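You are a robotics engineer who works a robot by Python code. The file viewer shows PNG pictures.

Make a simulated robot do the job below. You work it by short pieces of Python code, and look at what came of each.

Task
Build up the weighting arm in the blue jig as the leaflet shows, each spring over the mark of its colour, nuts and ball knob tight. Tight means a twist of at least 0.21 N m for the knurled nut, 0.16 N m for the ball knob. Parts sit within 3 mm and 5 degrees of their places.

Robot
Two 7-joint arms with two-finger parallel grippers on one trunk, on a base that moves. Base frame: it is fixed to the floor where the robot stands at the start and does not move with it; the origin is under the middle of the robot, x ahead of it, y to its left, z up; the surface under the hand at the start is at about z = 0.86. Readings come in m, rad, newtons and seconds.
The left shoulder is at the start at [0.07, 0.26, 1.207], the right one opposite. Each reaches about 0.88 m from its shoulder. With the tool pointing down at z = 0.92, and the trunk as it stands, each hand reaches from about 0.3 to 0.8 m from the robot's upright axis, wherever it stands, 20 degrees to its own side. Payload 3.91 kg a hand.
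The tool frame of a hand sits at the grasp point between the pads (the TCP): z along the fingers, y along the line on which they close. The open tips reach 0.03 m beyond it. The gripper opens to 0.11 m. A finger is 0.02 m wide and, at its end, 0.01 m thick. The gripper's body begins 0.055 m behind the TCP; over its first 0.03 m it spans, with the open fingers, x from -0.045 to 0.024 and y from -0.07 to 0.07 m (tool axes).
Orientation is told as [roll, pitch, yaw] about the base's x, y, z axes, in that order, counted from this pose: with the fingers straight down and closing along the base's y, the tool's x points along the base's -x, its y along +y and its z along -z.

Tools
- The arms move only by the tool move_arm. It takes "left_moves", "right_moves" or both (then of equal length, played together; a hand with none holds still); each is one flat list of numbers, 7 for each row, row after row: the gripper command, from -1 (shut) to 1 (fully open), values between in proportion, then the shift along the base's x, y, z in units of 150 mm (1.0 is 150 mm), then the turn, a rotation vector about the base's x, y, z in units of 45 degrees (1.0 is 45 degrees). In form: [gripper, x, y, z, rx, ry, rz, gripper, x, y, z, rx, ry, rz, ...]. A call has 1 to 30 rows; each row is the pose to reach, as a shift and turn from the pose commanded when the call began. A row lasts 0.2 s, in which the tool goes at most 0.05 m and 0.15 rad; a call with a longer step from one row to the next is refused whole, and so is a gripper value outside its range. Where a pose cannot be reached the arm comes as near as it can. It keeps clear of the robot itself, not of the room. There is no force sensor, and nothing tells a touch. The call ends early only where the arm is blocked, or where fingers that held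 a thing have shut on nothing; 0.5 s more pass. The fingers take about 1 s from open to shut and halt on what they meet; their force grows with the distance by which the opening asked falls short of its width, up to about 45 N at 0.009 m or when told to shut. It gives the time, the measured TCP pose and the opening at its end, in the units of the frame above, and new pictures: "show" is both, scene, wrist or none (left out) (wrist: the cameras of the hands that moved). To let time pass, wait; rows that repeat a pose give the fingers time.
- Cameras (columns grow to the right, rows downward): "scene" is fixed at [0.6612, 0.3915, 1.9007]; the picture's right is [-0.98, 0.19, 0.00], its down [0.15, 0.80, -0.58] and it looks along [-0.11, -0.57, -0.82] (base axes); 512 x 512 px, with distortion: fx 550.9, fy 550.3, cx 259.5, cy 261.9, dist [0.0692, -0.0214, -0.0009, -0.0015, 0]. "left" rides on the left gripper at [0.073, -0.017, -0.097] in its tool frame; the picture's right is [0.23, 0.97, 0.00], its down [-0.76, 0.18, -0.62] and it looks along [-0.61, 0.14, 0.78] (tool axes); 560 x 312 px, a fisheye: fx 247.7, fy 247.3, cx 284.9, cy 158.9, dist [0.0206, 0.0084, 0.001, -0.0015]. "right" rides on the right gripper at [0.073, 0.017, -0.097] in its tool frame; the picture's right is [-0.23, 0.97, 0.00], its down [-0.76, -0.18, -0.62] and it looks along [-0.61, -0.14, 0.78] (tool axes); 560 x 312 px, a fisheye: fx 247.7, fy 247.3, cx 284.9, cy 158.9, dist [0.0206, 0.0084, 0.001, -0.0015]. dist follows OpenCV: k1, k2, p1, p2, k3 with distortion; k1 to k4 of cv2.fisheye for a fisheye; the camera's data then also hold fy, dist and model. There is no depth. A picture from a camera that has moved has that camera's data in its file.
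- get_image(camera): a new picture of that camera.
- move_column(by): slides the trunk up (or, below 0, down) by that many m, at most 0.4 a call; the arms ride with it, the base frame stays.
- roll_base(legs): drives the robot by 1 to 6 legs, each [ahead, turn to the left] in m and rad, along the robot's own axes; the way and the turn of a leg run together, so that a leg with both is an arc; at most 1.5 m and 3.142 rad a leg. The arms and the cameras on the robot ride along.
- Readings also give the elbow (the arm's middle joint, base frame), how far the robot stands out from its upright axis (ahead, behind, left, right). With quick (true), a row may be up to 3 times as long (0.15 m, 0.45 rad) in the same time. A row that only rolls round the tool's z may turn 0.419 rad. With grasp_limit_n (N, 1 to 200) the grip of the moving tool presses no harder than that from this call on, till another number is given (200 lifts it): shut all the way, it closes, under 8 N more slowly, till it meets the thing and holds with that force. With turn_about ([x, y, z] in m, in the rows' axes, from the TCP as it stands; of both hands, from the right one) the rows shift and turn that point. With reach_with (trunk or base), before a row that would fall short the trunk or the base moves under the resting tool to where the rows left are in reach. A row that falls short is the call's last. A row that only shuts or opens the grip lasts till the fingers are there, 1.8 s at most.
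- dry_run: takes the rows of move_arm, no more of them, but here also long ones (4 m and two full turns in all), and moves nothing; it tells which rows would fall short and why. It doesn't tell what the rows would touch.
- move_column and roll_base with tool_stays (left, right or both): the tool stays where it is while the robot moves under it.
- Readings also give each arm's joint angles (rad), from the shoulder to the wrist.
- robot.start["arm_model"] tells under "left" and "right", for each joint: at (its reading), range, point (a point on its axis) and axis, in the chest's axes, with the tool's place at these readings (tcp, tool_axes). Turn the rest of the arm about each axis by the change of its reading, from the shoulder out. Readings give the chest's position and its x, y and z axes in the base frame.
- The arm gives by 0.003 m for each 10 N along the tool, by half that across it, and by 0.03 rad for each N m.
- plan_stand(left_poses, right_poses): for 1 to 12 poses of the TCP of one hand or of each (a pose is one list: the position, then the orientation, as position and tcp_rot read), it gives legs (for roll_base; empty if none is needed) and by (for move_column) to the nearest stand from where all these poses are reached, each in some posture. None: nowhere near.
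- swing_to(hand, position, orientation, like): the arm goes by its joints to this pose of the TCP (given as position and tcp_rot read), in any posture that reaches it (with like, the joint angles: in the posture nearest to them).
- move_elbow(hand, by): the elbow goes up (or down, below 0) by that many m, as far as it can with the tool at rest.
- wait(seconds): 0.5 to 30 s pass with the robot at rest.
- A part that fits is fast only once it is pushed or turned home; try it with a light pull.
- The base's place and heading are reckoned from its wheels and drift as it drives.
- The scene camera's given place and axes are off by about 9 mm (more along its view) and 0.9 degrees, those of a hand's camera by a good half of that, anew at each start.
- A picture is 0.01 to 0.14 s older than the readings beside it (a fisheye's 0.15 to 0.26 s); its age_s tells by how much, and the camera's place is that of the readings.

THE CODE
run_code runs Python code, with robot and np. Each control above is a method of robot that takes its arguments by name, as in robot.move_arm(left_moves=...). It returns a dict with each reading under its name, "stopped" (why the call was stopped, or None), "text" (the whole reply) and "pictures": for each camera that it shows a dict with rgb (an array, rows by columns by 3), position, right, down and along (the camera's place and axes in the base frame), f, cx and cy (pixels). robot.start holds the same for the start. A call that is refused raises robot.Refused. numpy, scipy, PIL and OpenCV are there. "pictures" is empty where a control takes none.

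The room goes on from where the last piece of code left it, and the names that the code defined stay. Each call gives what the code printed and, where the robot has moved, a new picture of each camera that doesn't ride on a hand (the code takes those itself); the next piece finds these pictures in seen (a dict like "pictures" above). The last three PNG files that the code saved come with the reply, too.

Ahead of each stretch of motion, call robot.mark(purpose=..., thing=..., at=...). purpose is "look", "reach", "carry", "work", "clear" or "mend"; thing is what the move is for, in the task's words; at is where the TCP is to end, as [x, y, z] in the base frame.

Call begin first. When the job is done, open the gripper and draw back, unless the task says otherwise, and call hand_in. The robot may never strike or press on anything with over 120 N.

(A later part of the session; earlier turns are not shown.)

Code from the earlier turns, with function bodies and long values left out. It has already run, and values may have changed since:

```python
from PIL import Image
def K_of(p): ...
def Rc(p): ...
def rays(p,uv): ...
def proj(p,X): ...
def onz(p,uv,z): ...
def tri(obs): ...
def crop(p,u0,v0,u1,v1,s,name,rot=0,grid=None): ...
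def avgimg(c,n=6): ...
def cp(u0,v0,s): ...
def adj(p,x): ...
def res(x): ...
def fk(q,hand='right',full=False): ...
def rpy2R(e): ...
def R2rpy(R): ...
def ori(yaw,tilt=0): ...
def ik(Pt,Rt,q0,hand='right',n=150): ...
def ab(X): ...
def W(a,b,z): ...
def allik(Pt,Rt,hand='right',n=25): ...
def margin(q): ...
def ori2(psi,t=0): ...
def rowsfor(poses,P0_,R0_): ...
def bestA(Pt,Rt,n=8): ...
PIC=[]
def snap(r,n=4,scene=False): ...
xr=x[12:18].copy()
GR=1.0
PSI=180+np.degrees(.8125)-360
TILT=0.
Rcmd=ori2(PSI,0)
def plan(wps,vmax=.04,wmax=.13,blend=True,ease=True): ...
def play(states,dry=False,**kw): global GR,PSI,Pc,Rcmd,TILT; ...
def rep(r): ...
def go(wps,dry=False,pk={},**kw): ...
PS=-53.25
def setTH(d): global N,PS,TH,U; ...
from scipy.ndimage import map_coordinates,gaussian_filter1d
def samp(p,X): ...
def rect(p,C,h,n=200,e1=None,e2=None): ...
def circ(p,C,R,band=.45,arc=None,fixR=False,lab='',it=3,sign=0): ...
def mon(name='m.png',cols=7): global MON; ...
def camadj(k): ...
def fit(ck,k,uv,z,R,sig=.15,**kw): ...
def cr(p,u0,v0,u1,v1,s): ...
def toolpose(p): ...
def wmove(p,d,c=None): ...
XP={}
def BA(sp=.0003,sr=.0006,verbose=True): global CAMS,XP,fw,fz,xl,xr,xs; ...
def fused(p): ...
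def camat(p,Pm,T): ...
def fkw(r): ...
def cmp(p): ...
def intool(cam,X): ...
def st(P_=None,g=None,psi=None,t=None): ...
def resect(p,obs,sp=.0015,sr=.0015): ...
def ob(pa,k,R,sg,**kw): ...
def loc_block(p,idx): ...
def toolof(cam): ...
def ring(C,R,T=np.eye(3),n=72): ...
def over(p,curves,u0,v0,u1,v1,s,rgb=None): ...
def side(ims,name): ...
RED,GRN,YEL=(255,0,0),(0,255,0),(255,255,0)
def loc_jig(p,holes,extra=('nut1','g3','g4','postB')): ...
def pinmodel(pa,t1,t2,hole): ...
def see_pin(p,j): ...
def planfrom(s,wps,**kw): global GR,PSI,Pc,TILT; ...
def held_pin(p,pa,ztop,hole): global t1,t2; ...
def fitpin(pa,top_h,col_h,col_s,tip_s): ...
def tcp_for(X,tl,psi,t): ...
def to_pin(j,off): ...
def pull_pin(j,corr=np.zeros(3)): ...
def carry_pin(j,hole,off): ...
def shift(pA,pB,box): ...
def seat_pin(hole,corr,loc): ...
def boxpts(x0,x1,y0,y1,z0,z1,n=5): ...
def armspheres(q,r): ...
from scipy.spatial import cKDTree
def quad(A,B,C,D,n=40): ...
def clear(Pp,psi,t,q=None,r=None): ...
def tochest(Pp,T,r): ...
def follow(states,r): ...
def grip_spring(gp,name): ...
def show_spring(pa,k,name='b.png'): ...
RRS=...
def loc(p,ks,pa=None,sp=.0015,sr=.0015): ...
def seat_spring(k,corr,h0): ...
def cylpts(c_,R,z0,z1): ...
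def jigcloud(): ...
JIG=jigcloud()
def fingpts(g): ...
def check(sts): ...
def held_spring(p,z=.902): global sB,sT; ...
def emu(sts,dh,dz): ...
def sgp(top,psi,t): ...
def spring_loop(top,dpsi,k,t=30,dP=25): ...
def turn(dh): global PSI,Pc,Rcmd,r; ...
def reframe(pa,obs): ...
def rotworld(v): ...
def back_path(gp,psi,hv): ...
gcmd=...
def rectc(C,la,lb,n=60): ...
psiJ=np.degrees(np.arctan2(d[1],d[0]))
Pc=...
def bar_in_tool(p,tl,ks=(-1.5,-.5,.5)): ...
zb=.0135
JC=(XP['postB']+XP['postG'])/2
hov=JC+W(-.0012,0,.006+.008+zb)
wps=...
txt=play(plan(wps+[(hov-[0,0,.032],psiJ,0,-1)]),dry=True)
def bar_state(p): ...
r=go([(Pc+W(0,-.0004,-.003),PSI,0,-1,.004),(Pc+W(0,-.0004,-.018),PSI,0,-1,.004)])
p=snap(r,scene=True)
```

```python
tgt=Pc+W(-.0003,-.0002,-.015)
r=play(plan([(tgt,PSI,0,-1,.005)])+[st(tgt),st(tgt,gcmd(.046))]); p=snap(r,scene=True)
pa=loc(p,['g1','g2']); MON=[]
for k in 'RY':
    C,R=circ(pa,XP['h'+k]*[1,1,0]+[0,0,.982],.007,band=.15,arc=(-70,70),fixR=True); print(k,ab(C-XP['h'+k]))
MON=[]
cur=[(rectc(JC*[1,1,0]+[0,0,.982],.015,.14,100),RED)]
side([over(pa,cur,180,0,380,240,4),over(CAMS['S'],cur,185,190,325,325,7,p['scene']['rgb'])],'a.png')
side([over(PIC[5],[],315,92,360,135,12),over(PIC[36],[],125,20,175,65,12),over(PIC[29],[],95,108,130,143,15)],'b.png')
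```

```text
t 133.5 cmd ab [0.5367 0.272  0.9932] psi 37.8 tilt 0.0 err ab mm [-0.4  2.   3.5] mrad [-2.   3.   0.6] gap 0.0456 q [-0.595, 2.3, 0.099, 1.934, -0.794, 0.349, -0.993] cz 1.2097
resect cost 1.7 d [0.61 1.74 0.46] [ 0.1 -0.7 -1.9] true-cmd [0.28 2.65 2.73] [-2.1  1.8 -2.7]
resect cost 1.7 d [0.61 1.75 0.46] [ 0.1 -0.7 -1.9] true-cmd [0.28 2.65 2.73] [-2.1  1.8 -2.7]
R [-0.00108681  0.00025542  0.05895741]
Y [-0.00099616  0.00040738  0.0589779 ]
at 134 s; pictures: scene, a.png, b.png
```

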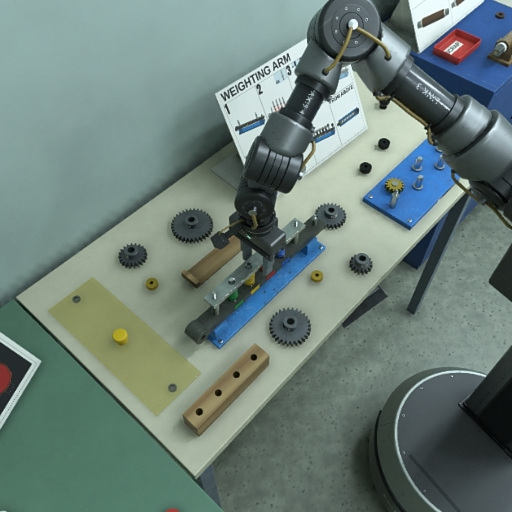

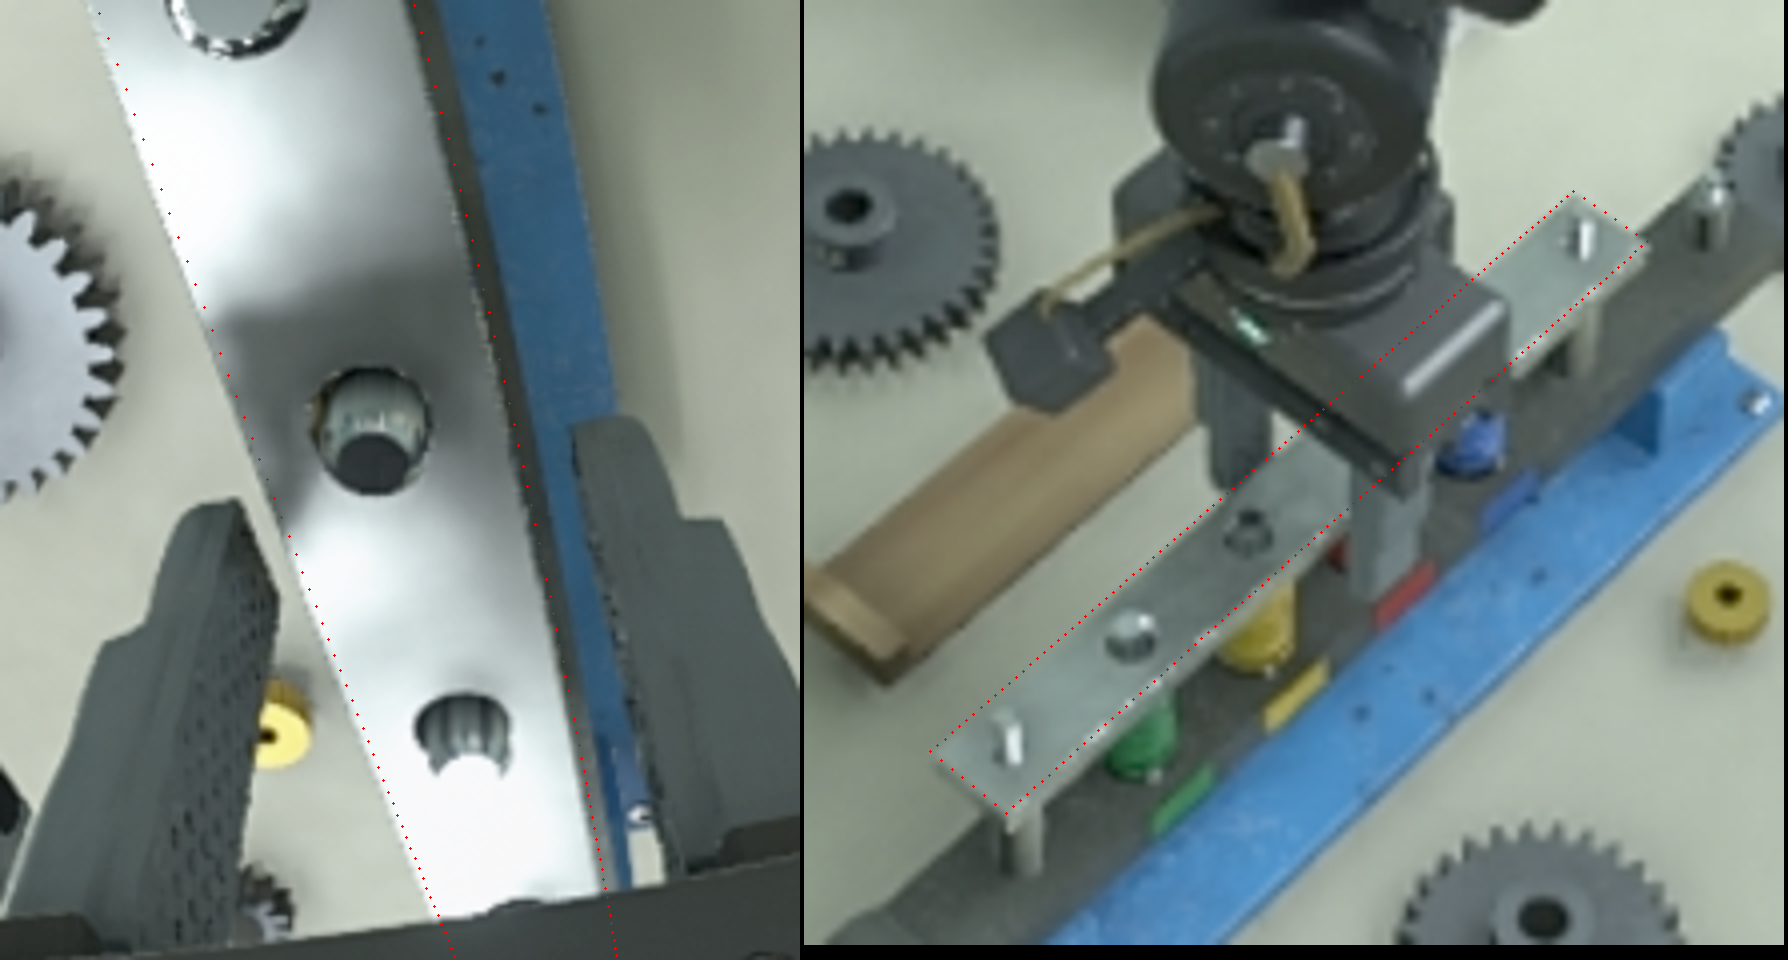

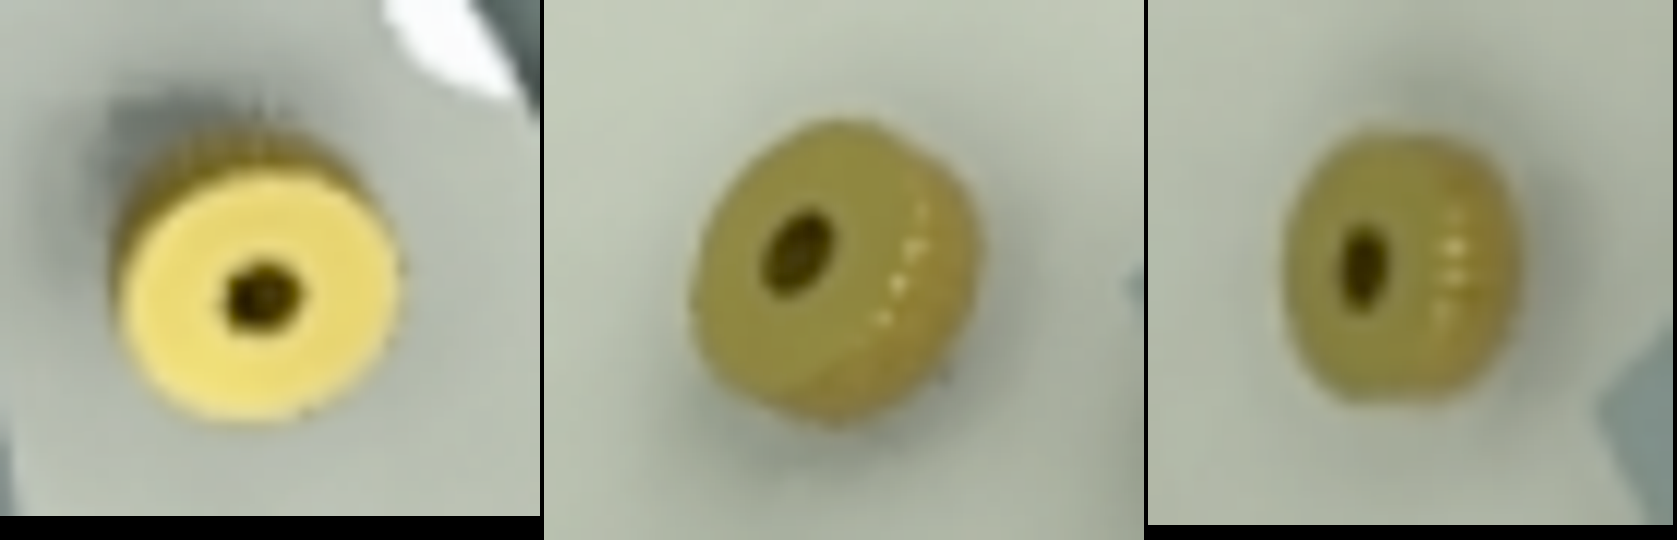

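```python
JIG=cKDTree(np.vstack([JIG.data]+[quad([.522,.133,z],[.553,.133,z],[.553,.413,z],[.522,.413,z],70) for z in (.974,.982)]))
NT=.019
psiN=PS+180; gp=XP['nut1']+W(-.001,-.001,NT); g=gcmd(.044)
wps=[(Pc+[0,0,.04],PSI,0,GR,.022),(Pc+W(-.03,-.04,.055),PSI+30,0,g),(gp+W(-.005,0,.125),psiN-8,0,g),(gp+[0,0,.085],psiN,0,g),(gp+[0,0,.022],psiN,0,g,.025)]
ok=check(plan(wps+[(gp,psiN,0,g)]))
pB=XP['postB']*[1,1,0]+[0,0,1.018]
print(play([st(Pc+[0,0,.05]),st(pB,psi=80)]+[st(pB,psi=q) for q in [120,125,130,135,140]],dry=True))
print(play([st(Pc+[0,0,.05])]+[st(pB,psi=q) for q in list(range(30,-180,-20))+[-180,-190,-195,-200,-205,-210,-215]],dry=True))
```

```text
{'leaf': 0.219, 'wall': 0.32, 'cab': 0.629, 'low': 0.947, 'armleaf': 0.251} jig body 0.014 fingers 0.007 end q [-0.72  2.1   0.02  2.36 -0.74 -0.2  -2.42] ikerr 0.0002 18
every row is in reach
every row is in reach
right hand would fall short: row 11, 12, 13, 14, 15, 16, 17 (row 11: joint 7 at its end (1 is at the shoulder); short by 0.0 m and 1.065 rad; another posture of the arm reaches the last pose; with reach_with the robot looks for a place from which the rows are in reach)
at 134 s; pictures: scene
```

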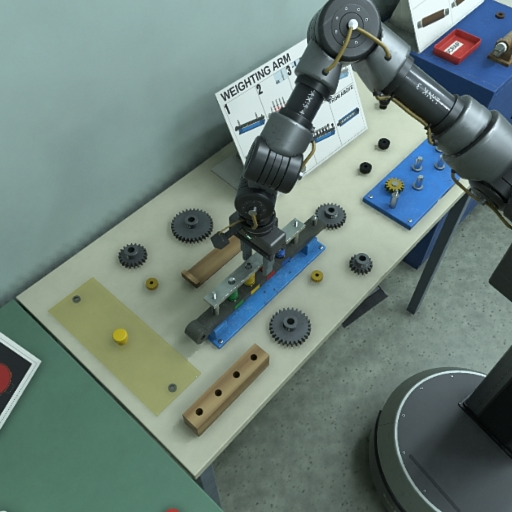

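```python
def mkrows(ch):
    rows=np.array(rowsfor([(float(np.clip(q[5],-1,1)),q[:3],ori2(q[3],q[4])) for q in ch],Pc,Rcmd)).reshape(-1,7)
    for row,q in zip(rows,ch):
        if abs(q[4]-TILT)<1e-6: row[4:]=[0,0,(q[3]-PSI)/45]
    return [float(v) for v in rows.ravel()]
def play(states,dry=False,**kw):
    global Pc,Rcmd,PSI,TILT,GR
    if dry:
        s=states if len(states)<=30 else [states[int(i)] for i in np.linspace(0,len(states)-1,30).round()]
        return robot.dry_run(right_moves=mkrows(s))['text']
    for i in range(0,len(states),30):
        ch=states[i:i+30]
        r=robot.move_arm(right_moves=mkrows(ch),**kw)
        q=ch[-1]; Pc=q[:3].copy(); PSI,TILT,GR=q[3:6]; Rcmd=ori2(PSI,TILT)
        rep(r)
        if r['stopped']: print('STOPPED',r['text']); break
    return r
print(play([st(Pc+[0,0,.05])]+[st(pB,psi=q) for q in list(range(30,-180,-20))+[-180,-190,-195,-200,-205,-210,-215]],dry=True))
robot.mark(purpose='reach',thing='first knurled nut',at=gp.tolist())
r=go(wps); p=snap(r,scene=True); pa=adj(fused(p),xr); cmp(p)
Image.fromarray(over(pa,[(ring(XP['nut1'],.014,n=30),RED),(ring(XP['g1'],.008,n=30),RED),(ring(XP['g3'],.008,n=30),RED)],0,0,560,312,3)).save('a.png')
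```

```text
right hand would fall short: row 17, 18, 19 (row 17: joint 5, 7 at its end (1 is at the shoulder); short by 0.002 m and 0.105 rad; another posture of the arm reaches the last pose; with reach_with the robot looks for a place from which the rows are in reach)
t 138.4 cmd ab [0.4599 0.1536 0.9139] psi 127.5 tilt 0.0 err ab mm [0.3 1.4 0.9] mrad [ 1.  -1.  -7.3] gap 0.0456 q [-0.609, 2.098, -0.002, 2.391, -0.796, -0.141, -2.393] cz 1.2097
   cam [0.6 0.8 1.1] [ 1.3 -0.1 -5.9]
   tcp [0.3 1.4 0.9] [ 1.  -1.  -7.3]
   fk  [1.  0.9 2.3] [ 1.9 -1.9 -8.1]
at 138 s; pictures: scene, a.png
```

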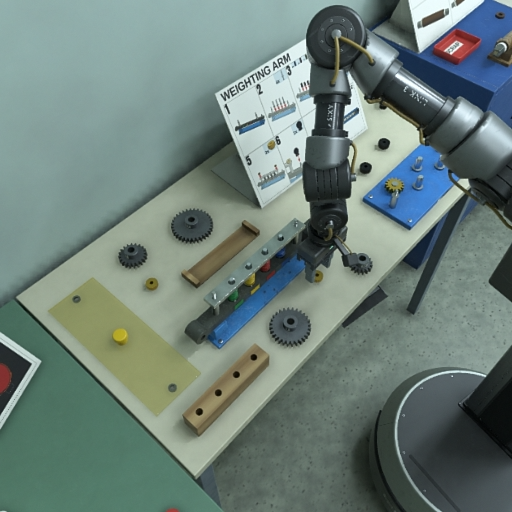

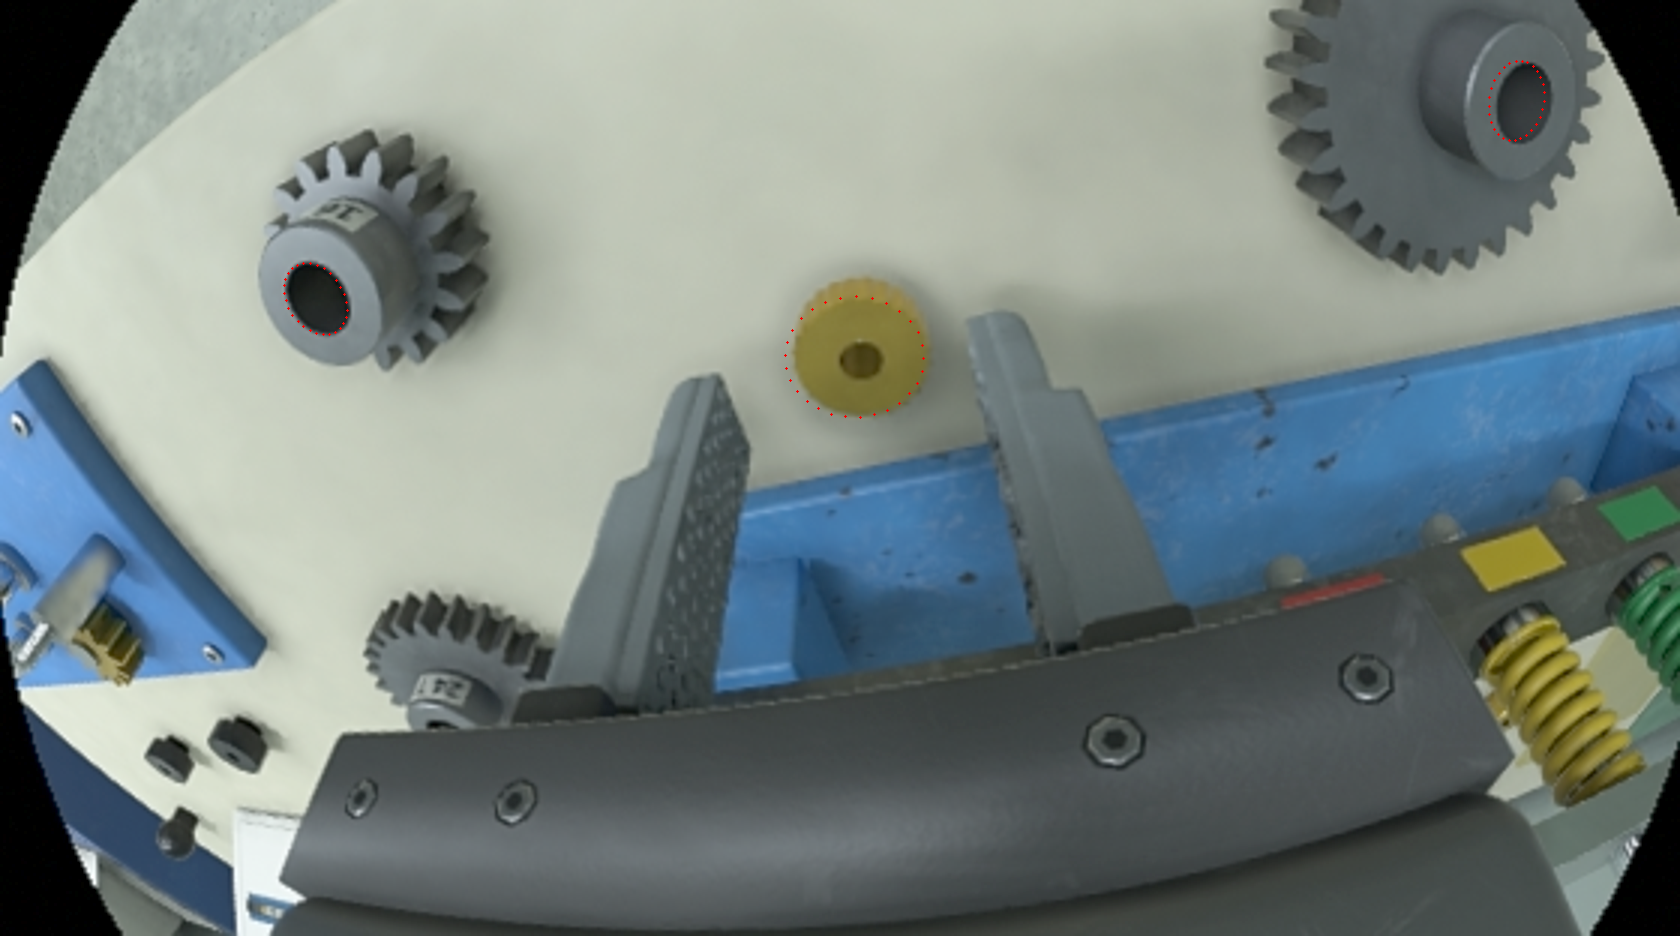

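```python
pa=loc(p,['g1','g3','nut1']); d=intool(pa,XP['nut1']); print(d)
tgt=Pc+Rcmd@(d-[0,0,NT])
r=play(plan([(tgt,PSI,0,gcmd(.038),.009)])+[st(tgt,gcmd(.038)),st(tgt,-1)],grasp_limit_n=20); p=snap(r)
pa=loc(p,['g1','g3']); C,R=circ(pa,XP['nut1'],.004,sign=1); C2,R2=circ(pa,C,.0135,band=.12,arc=(130,230)); nT=intool(pa,C); print(R,R2,ab(C-XP['nut1']),nT,proj(pa,C))
mon(); Image.fromarray(over(pa,[(ring(C,.0135,n=40),RED),(ring(C-[0,0,.01],.0135,n=40),YEL)],230,85,340,175,9)).save('a.png')
```

```text
resect cost 0.8 d [-0.16 -1.34 -0.76] [-0.5 -0.   0.9] true-cmd [ 0.12 -0.62 -0.1 ] [ 0.7 -0.6 -5.6]
resect cost 0.8 d [-0.16 -1.34 -0.75] [-0.5 -0.   0.9] true-cmd [ 0.13 -0.62 -0.1 ] [ 0.7 -0.6 -5.6]
[-0.00084158  0.00159771  0.04090358]
t 140.7 cmd ab [0.4608 0.1552 0.892 ] psi 127.5 tilt 0.0 err ab mm [-1.3  2.   1.3] mrad [-2.  -2.  -8.3] gap 0.0271 q [-0.723, 2.091, 0.042, 2.358, -0.763, -0.188, -2.41] cz 1.2097
resect cost 0.3 d [-0.37 -0.36 -0.33] [-0.3  0.   1. ] true-cmd [-0.9   1.18  0.2 ] [-1.1 -1.1 -6.2]
resect cost 0.3 d [-0.38 -0.37 -0.33] [-0.3  0.   1. ] true-cmd [-0.91  1.17  0.2 ] [-1.1 -1.1 -6.2]
0.0043192123816480025 0.014046720351548914 [9.77858665e-05 1.37085513e-03 0.00000000e+00] [-0.00114479 -0.00037084  0.01930015] [[283.62521439 141.11164603]]
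at 141 s; pictures: scene, m.png, a.png
```

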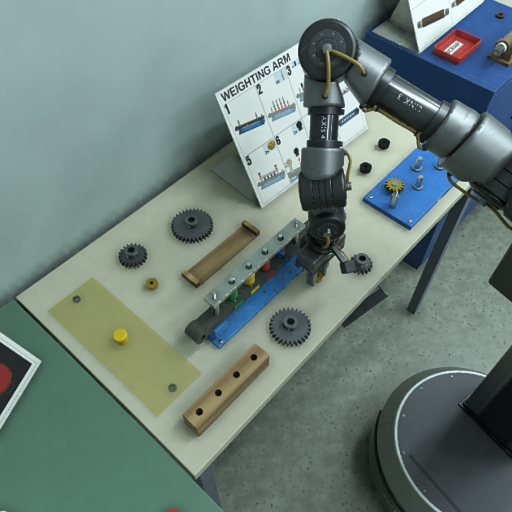

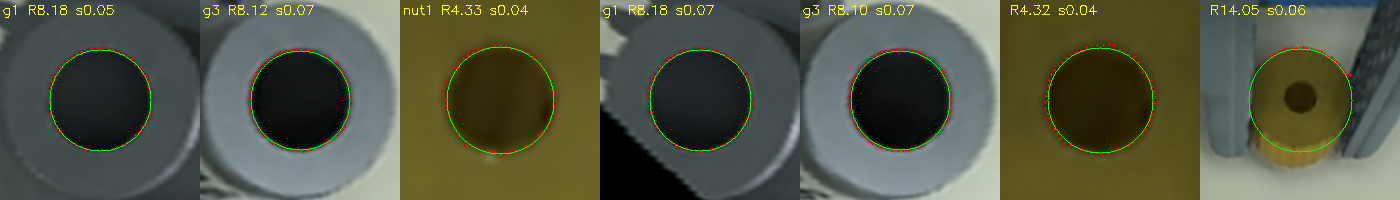

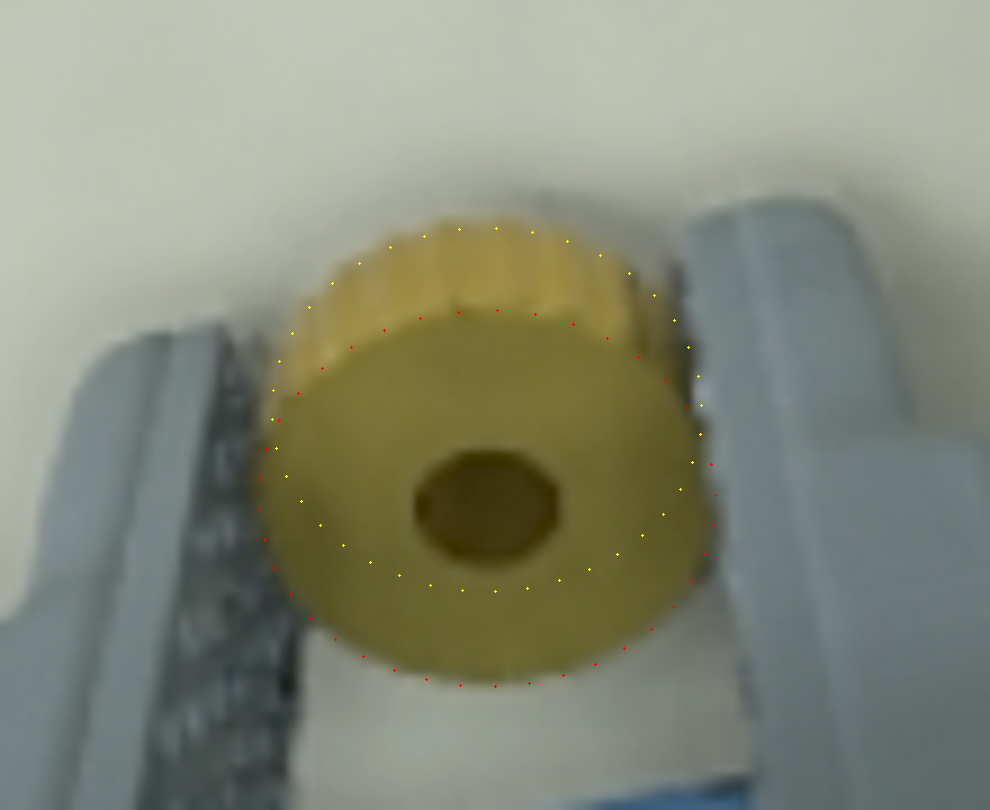

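```python
nB=nT+[0,0,.015]; psi0=142.
hov=tcp_for(XP['postB']+[0,0,.030],nB,psi0,0)
wps=[(Pc+[0,0,.03],PSI,0,-1,.022),(Pc+W(0,0,.13),PSI+6,0,-1),(hov+W(-.04,.002,.004),psi0-2,0,-1),(hov+[0,0,.004],psi0,0,-1,.025),(hov,psi0,0,-1,.008)]
if check(plan(wps)):
    robot.mark(purpose='carry',thing='first knurled nut',at=(hov-[0,0,.035]).tolist())
    r=go(wps); p=snap(r,scene=True); pa=adj(fused(p),xr)
    Image.fromarray(over(pa,[(ring(XP[k],.004,n=12),RED) for k in ['postB','tB','tR','stud','g4']],0,0,560,312,3)).save('a.png')
    Image.fromarray(over(pa,[],245,65,325,170,9)).save('b.png')
```

```text
{'leaf': 0.224, 'wall': 0.336, 'cab': 0.62, 'low': 0.957, 'armleaf': 0.256} jig body 0.013 fingers 0.034 end q [ 0.03  2.21 -0.26  2.22 -1.    0.38 -2.92] ikerr 0.0002 9
every row is in reach
t 143.2 cmd ab [0.5372 0.1478 1.063 ] psi 142.0 tilt 0.0 err ab mm [0.3 1.2 0.2] mrad [-0.5  1.9 -0.8] gap 0.0271 q [0.028, 2.224, -0.267, 2.217, -0.988, 0.387, -2.923] cz 1.2092
at 143 s; pictures: scene, a.png, b.png
```

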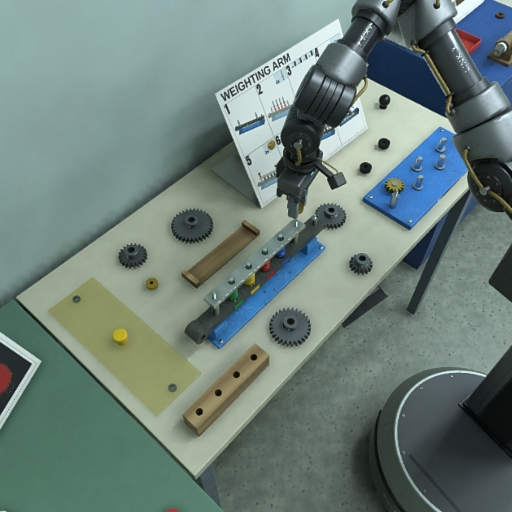

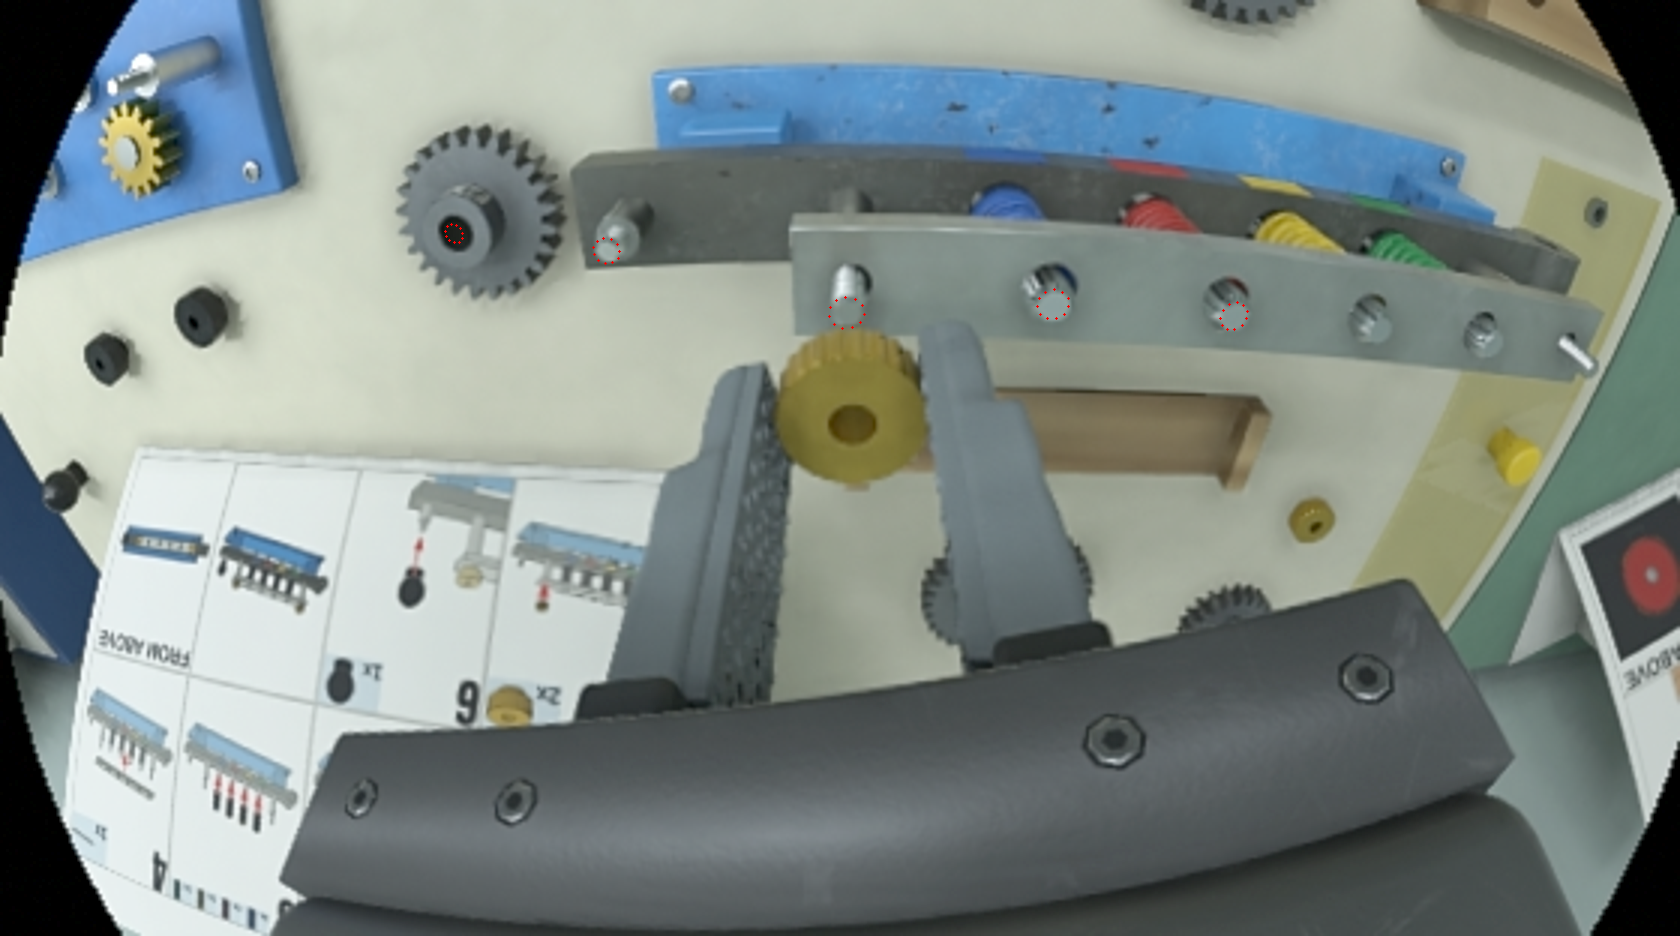

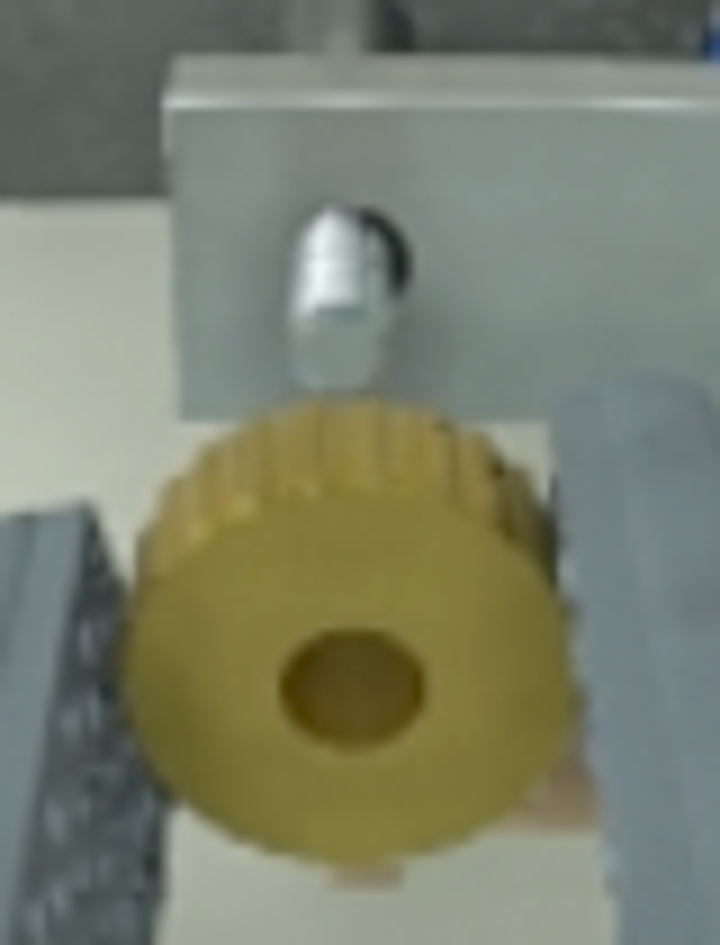

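```python
for k in 'BRYG': RRS['t'+k]=(.0041,.4,dict(band=.3,fixR=True))
for k in ['postB','postG','stud']: RRS[k]=(.003,.4,dict(band=.3,fixR=True))
pa=adj(fused(p),xr)
pa=resect(p,[(XP['postB'],np.array([281.9,103.1]),.2),ob(pa,'g4',.008,.2,sign=1)])
pa=resect(p,[(XP['postB'],np.array([281.9,103.1]),.2),ob(pa,'g4',.008,.2,sign=1),ob(pa,'nut2',.004,.4,sign=1)]+[ob(pa,k,RRS[k][0],.5,**RRS[k][2]) for k in ['postB','tB','tR','stud']])
def nut_in_tool(pa):
    Pt,Tt=toolof(pa); C,R=circ(pa,Pt+Tt@nT,.0043,sign=1,band=.3); t=intool(pa,C); print('nut in tool',(t*1e3).round(2),'R %.2f'%(R*1e3),proj(pa,C).round(2)); return t
nT=nut_in_tool(pa); nB=nT+[0,0,.015]
def nut_off(pa,k):
    Pt,Tt=toolof(pa); d=Pt+Tt@nB-XP[k]; print('nut bottom - post top',(ab(d)*1e3).round(2)); return d
d=nut_off(pa,'postB'); paH=pa
r=go([(Pc-d*[1,1,0]-[0,0,.01],PSI,0,-1,.009),(Pc-d+[0,0,.0015],PSI,0,-1,.008)]); p=snap(r,scene=True)
pa=adj(fused(p),xr); mon()
Image.fromarray(over(pa,[(ring(XP[k],.004,n=12),RED) for k in ['postB','tB','tR','stud','g4']],0,0,560,312,3)).save('a.png')
```

```text
resect cost 1.0 d [ 0.07 -0.12  1.11] [ 0.3  0.7 -1. ] true-cmd [0.33 1.15 1.11] [-0.1  3.5 -1.5]
resect cost 6.2 d [ 0.04 -0.16  0.47] [-0.5  0.2 -0.9] true-cmd [0.29 1.11 0.47] [-1.   3.  -1.4]
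nut in tool [-1.18 -0.35 19.3 ] R 4.33 [[283.69 141.16]]
nut bottom - post top [ 0.22  1.1  30.47]
t 144.7 cmd ab [0.537  0.1467 1.034 ] psi 142.0 tilt 0.0 err ab mm [0.1 1.1 1. ] mrad [-0.7  2.9 -1.8] gap 0.0271 q [-0.016, 2.171, -0.278, 2.229, -0.974, 0.305, -2.916] cz 1.2092
at 145 s; pictures: scene, m.png, a.png
```

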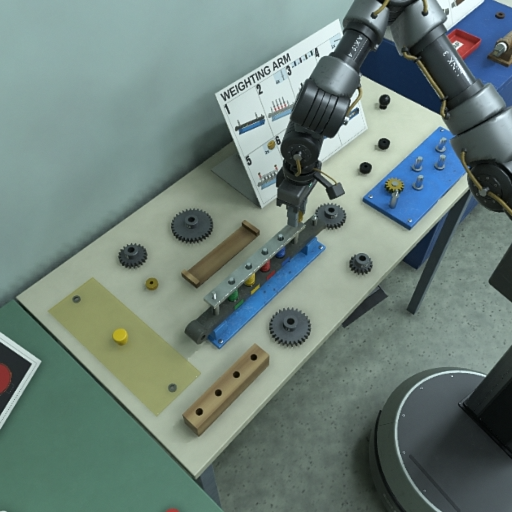

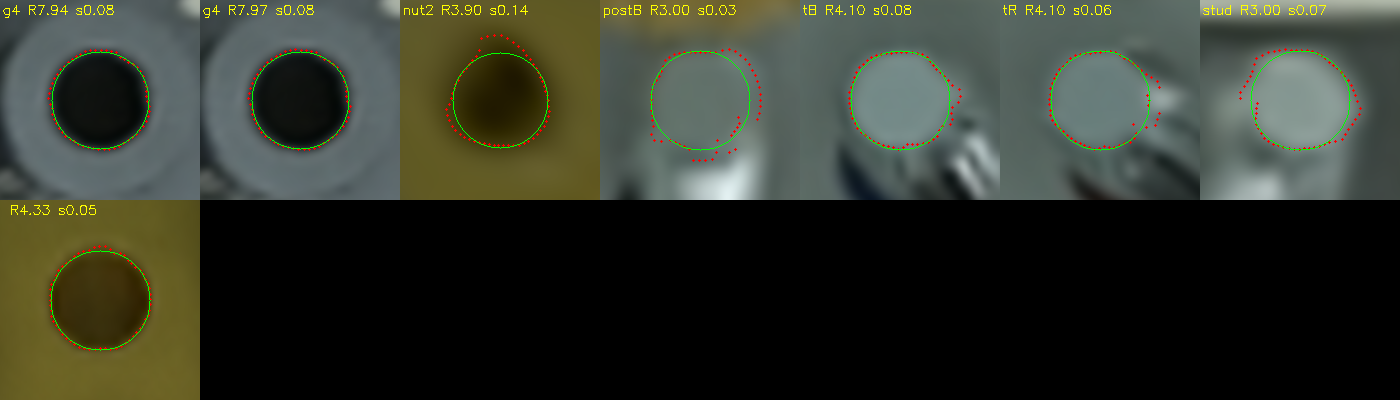

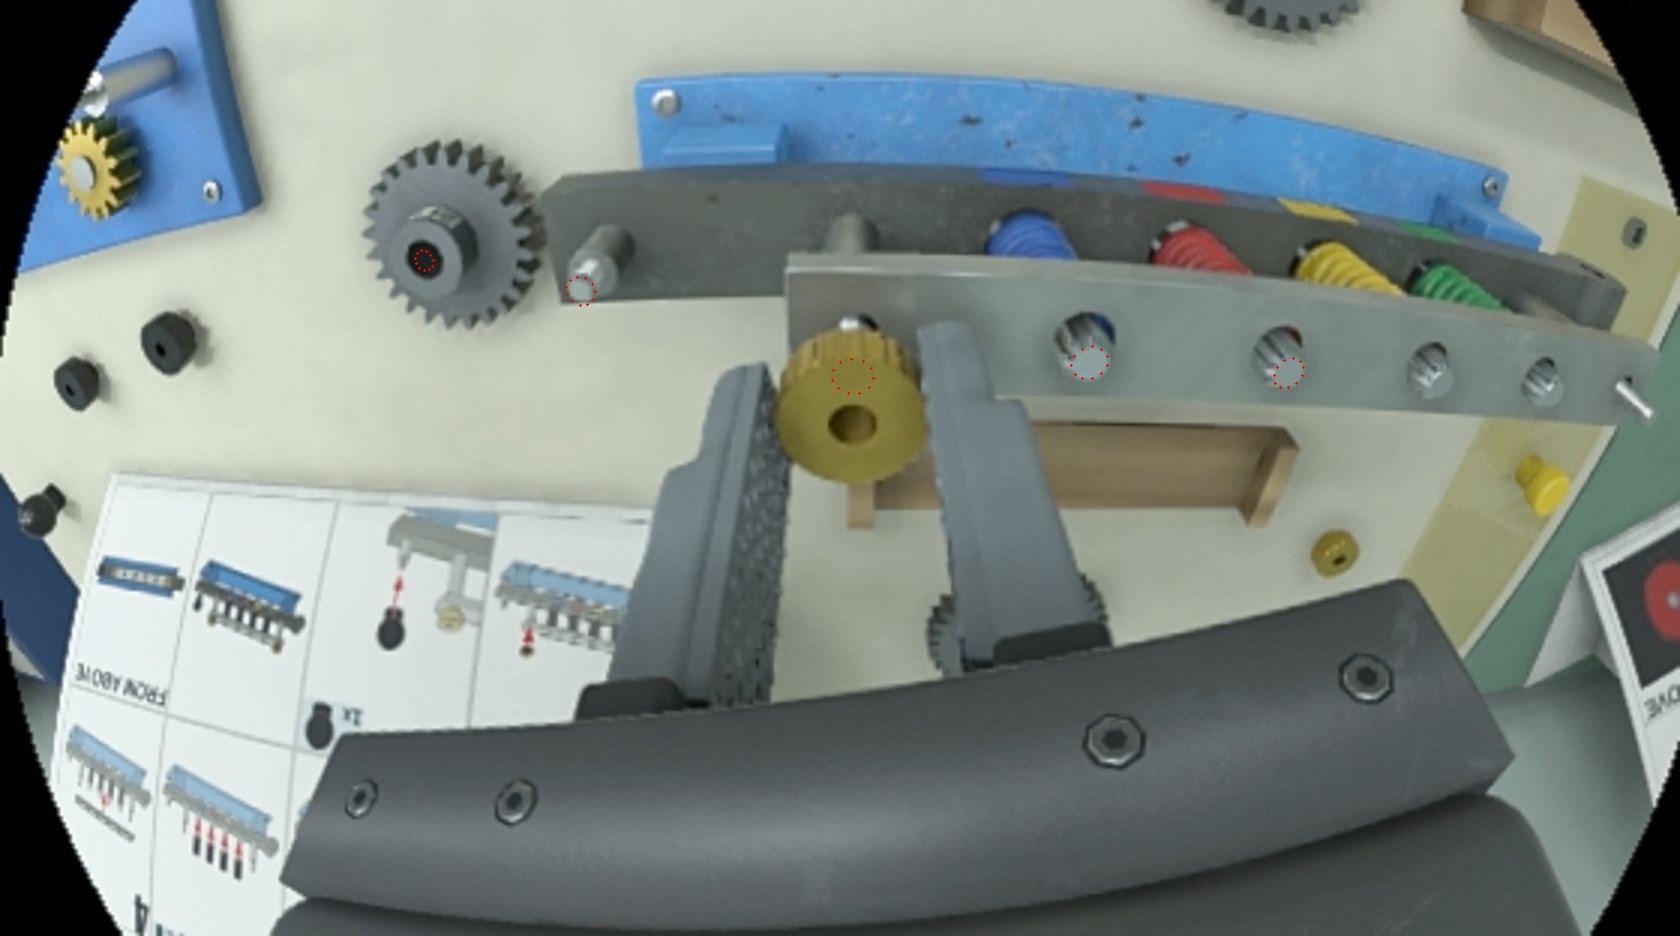

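```python
for k in ['tB','tR']:
    C,_=circ(paH,XP[k],RRS[k][0],**RRS[k][2]); print(k,(ab(C-XP[k])*1e3).round(2)); XP[k]=C
MON=[]
LK=['g4','tB','tR','stud']
pa=loc(p,LK); d=nut_off(pa,'postB'); MON=[]
corr=-d*[1,1,0] if np.linalg.norm(d[:2])>.0003 else np.zeros(3)
assert np.linalg.norm(corr)<.0016
r=play([st(Pc+corr+[0,0,-.0005]),st(Pc+corr+[0,0,-.003]),st(Pc+corr+[0,0,-d[2]-.0045])]); p=snap(r,scene=True)
pa=loc(p,LK); nut_in_tool(pa); d=nut_off(pa,'postB'); mon()
Image.fromarray(over(pa,[],245,85,325,170,8)).save('b.png')
```

```text
tB [0.87 0.34 0.  ]
tR [0.38 0.17 0.  ]
resect cost 0.9 d [0.44 0.1  0.26] [-0.2  0.3 -0.9] true-cmd [0.91 1.1  0.54] [-1.2  2.3 -1.4]
resect cost 1.0 d [0.45 0.11 0.25] [-0.2  0.3 -0.9] true-cmd [0.92 1.1  0.53] [-1.2  2.3 -1.4]
nut bottom - post top [ 0.66 -0.01  1.56]
t 146.3 cmd ab [0.5363 0.1467 1.028 ] psi 142.0 tilt 0.0 err ab mm [1.3 0.2 2.5] mrad [-0.2  1.  -1.8] gap 0.0271 q [-0.024, 2.162, -0.278, 2.232, -0.97, 0.288, -2.911] cz 1.2092
resect cost 1.9 d [-0.04  0.78 -0.05] [-0.1 -0.1 -0.3] true-cmd [0.59 1.18 1.05] [-0.2  0.8 -1.8]
resect cost 1.5 d [ 0.15  0.98 -0.21] [-0.7  0.1 -0.4] true-cmd [0.79 1.38 0.88] [-0.8  1.  -1.9]
nut in tool [-1.18 -0.37 19.3 ] R 4.31 [[283.64 141.16]]
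nut bottom - post top [-0.09  0.29 -4.15]
at 146 s; pictures: scene, m.png, b.png
```

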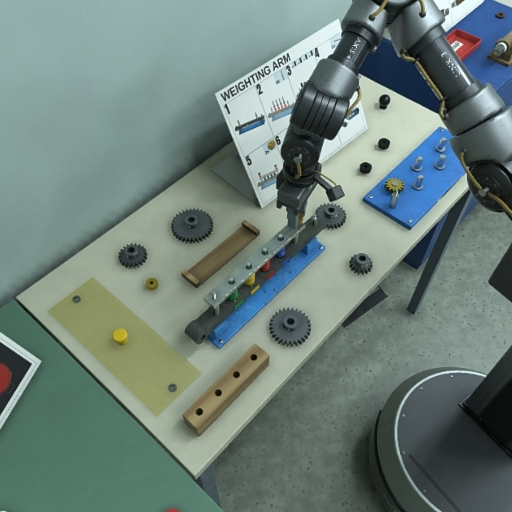

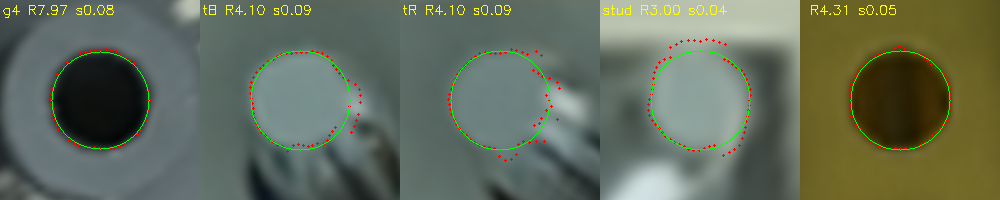

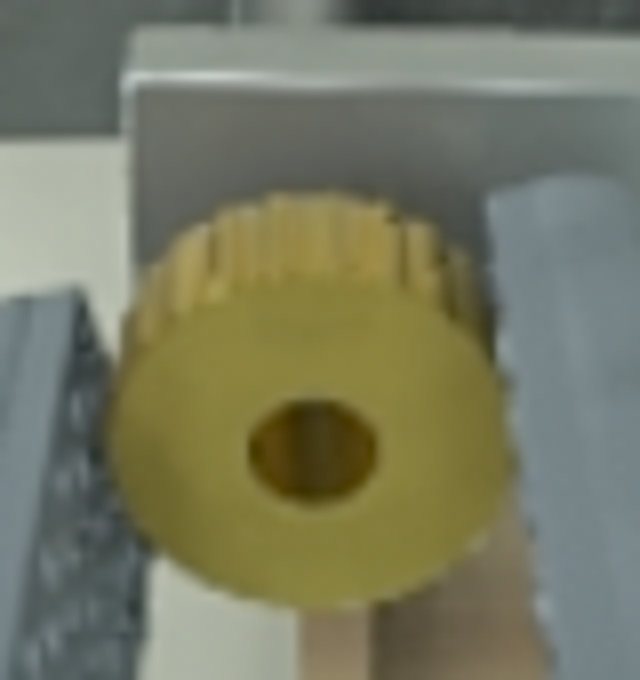

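```python
for it in range(3):
    r=play([st(Pc-[0,0,.002]),st(Pc-[0,0,.0042])]); p=snap(r)
    pa=loc(p,LK); t=nut_in_tool(pa); d=nut_off(pa,'postB'); MON=[]
    lag=toolof(pa)[0][2]-Pc[2]
    if lag>.0021 or abs(t[0]-nT[0])>.0004: break
Image.fromarray(over(pa,[],245,85,325,170,8)).save('b.png')
```

```text
t 147.1 cmd ab [0.5363 0.1467 1.0238] psi 142.0 tilt 0.0 err ab mm [0.9 1.9 2.4] mrad [-0.2 -3.2 -1.8] gap 0.0271 q [-0.037, 2.155, -0.276, 2.234, -0.969, 0.276, -2.908] cz 1.2087
resect cost 1.5 d [0.2  0.19 1.66] [-0.9  0.1 -0.3] true-cmd [0.78 1.43 2.85] [-0.8 -1.7 -1.3]
resect cost 1.7 d [0.23 0.18 1.62] [-0.9  0.2 -0.3] true-cmd [0.81 1.42 2.82] [-0.8 -1.7 -1.3]
nut in tool [-1.15 -0.4  19.3 ] R 4.31 [[283.57 141.14]]
nut bottom - post top [ 0.02  0.33 -6.41]
at 147 s; pictures: scene, b.png
```

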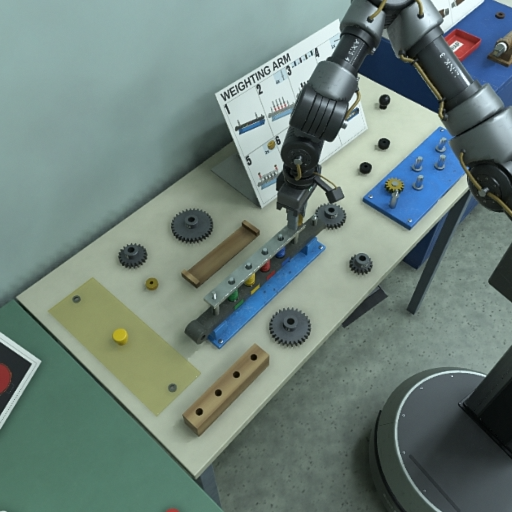

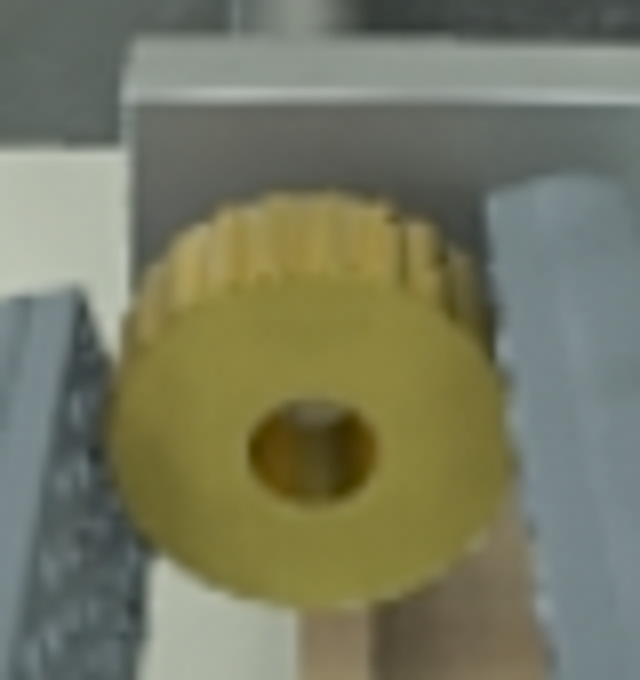

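```python
def stroke(dpsi,dz=0.,tl=np.zeros(3),step=17.,g=None,dP=np.zeros(3)):
    n=int(np.ceil(abs(dpsi)/step))+1; w=np.ones(n); w[0]=w[-1]=.5; f=np.cumsum(w)/w.sum()
    A=Pc+Rcmd@(tl*[1,1,0])
    return [st(A-ori2(PSI+dpsi*x_,0)@(tl*[1,1,0])+[0,0,dz*x_]+dP*x_,g,PSI+dpsi*x_) for x_ in f]
robot.mark(purpose='work',thing='first knurled nut',at=(Pc-[0,0,.008]).tolist())
sts=stroke(-324,-.001,nT); print(play(sts,dry=True))
try: r=play(sts)
except robot.Refused as ex:
    print('refused',ex)
else:
    p=snap(r,scene=True); pa=adj(fused(p),xr)
    Image.fromarray(over(pa,[(ring(XP[k],.004,n=12),RED) for k in LK],0,0,560,312,3)).save('a.png')
    pa=loc(p,LK); t=nut_in_tool(pa); d=nut_off(pa,'postB'); mon()
    Image.fromarray(over(pa,[],245,85,325,170,8)).save('b.png')
```

```text
every row is in reach
t 151.7 cmd ab [0.5365 0.146  1.0228] psi -182.0 tilt 0.0 err ab mm [-0.3  1.5  0.5] mrad [ 4.5 -2.4 -6.1] gap 0.0272 q [0.023, 2.056, -0.216, 2.238, -1.115, 0.262, 2.745] cz 1.2077
resect cost 19.2 d [-0.35 -0.02  0.17] [-3.4 -4.1  8. ] true-cmd [-0.22  1.01  0.77] [ 1.2 -6.7  2.1]
resect cost 10.8 d [ 0.11 -0.41  0.29] [-1.9 -1.7 10.1] true-cmd [0.24 0.62 0.89] [ 2.7 -4.2  4.2]
nut in tool [-1.5  -0.41 19.3 ] R 4.33 [[283.72 141.65]]
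nut bottom - post top [-0.47 -0.34 -9.33]
at 152 s; pictures: scene, a.png, m.png, b.png
```

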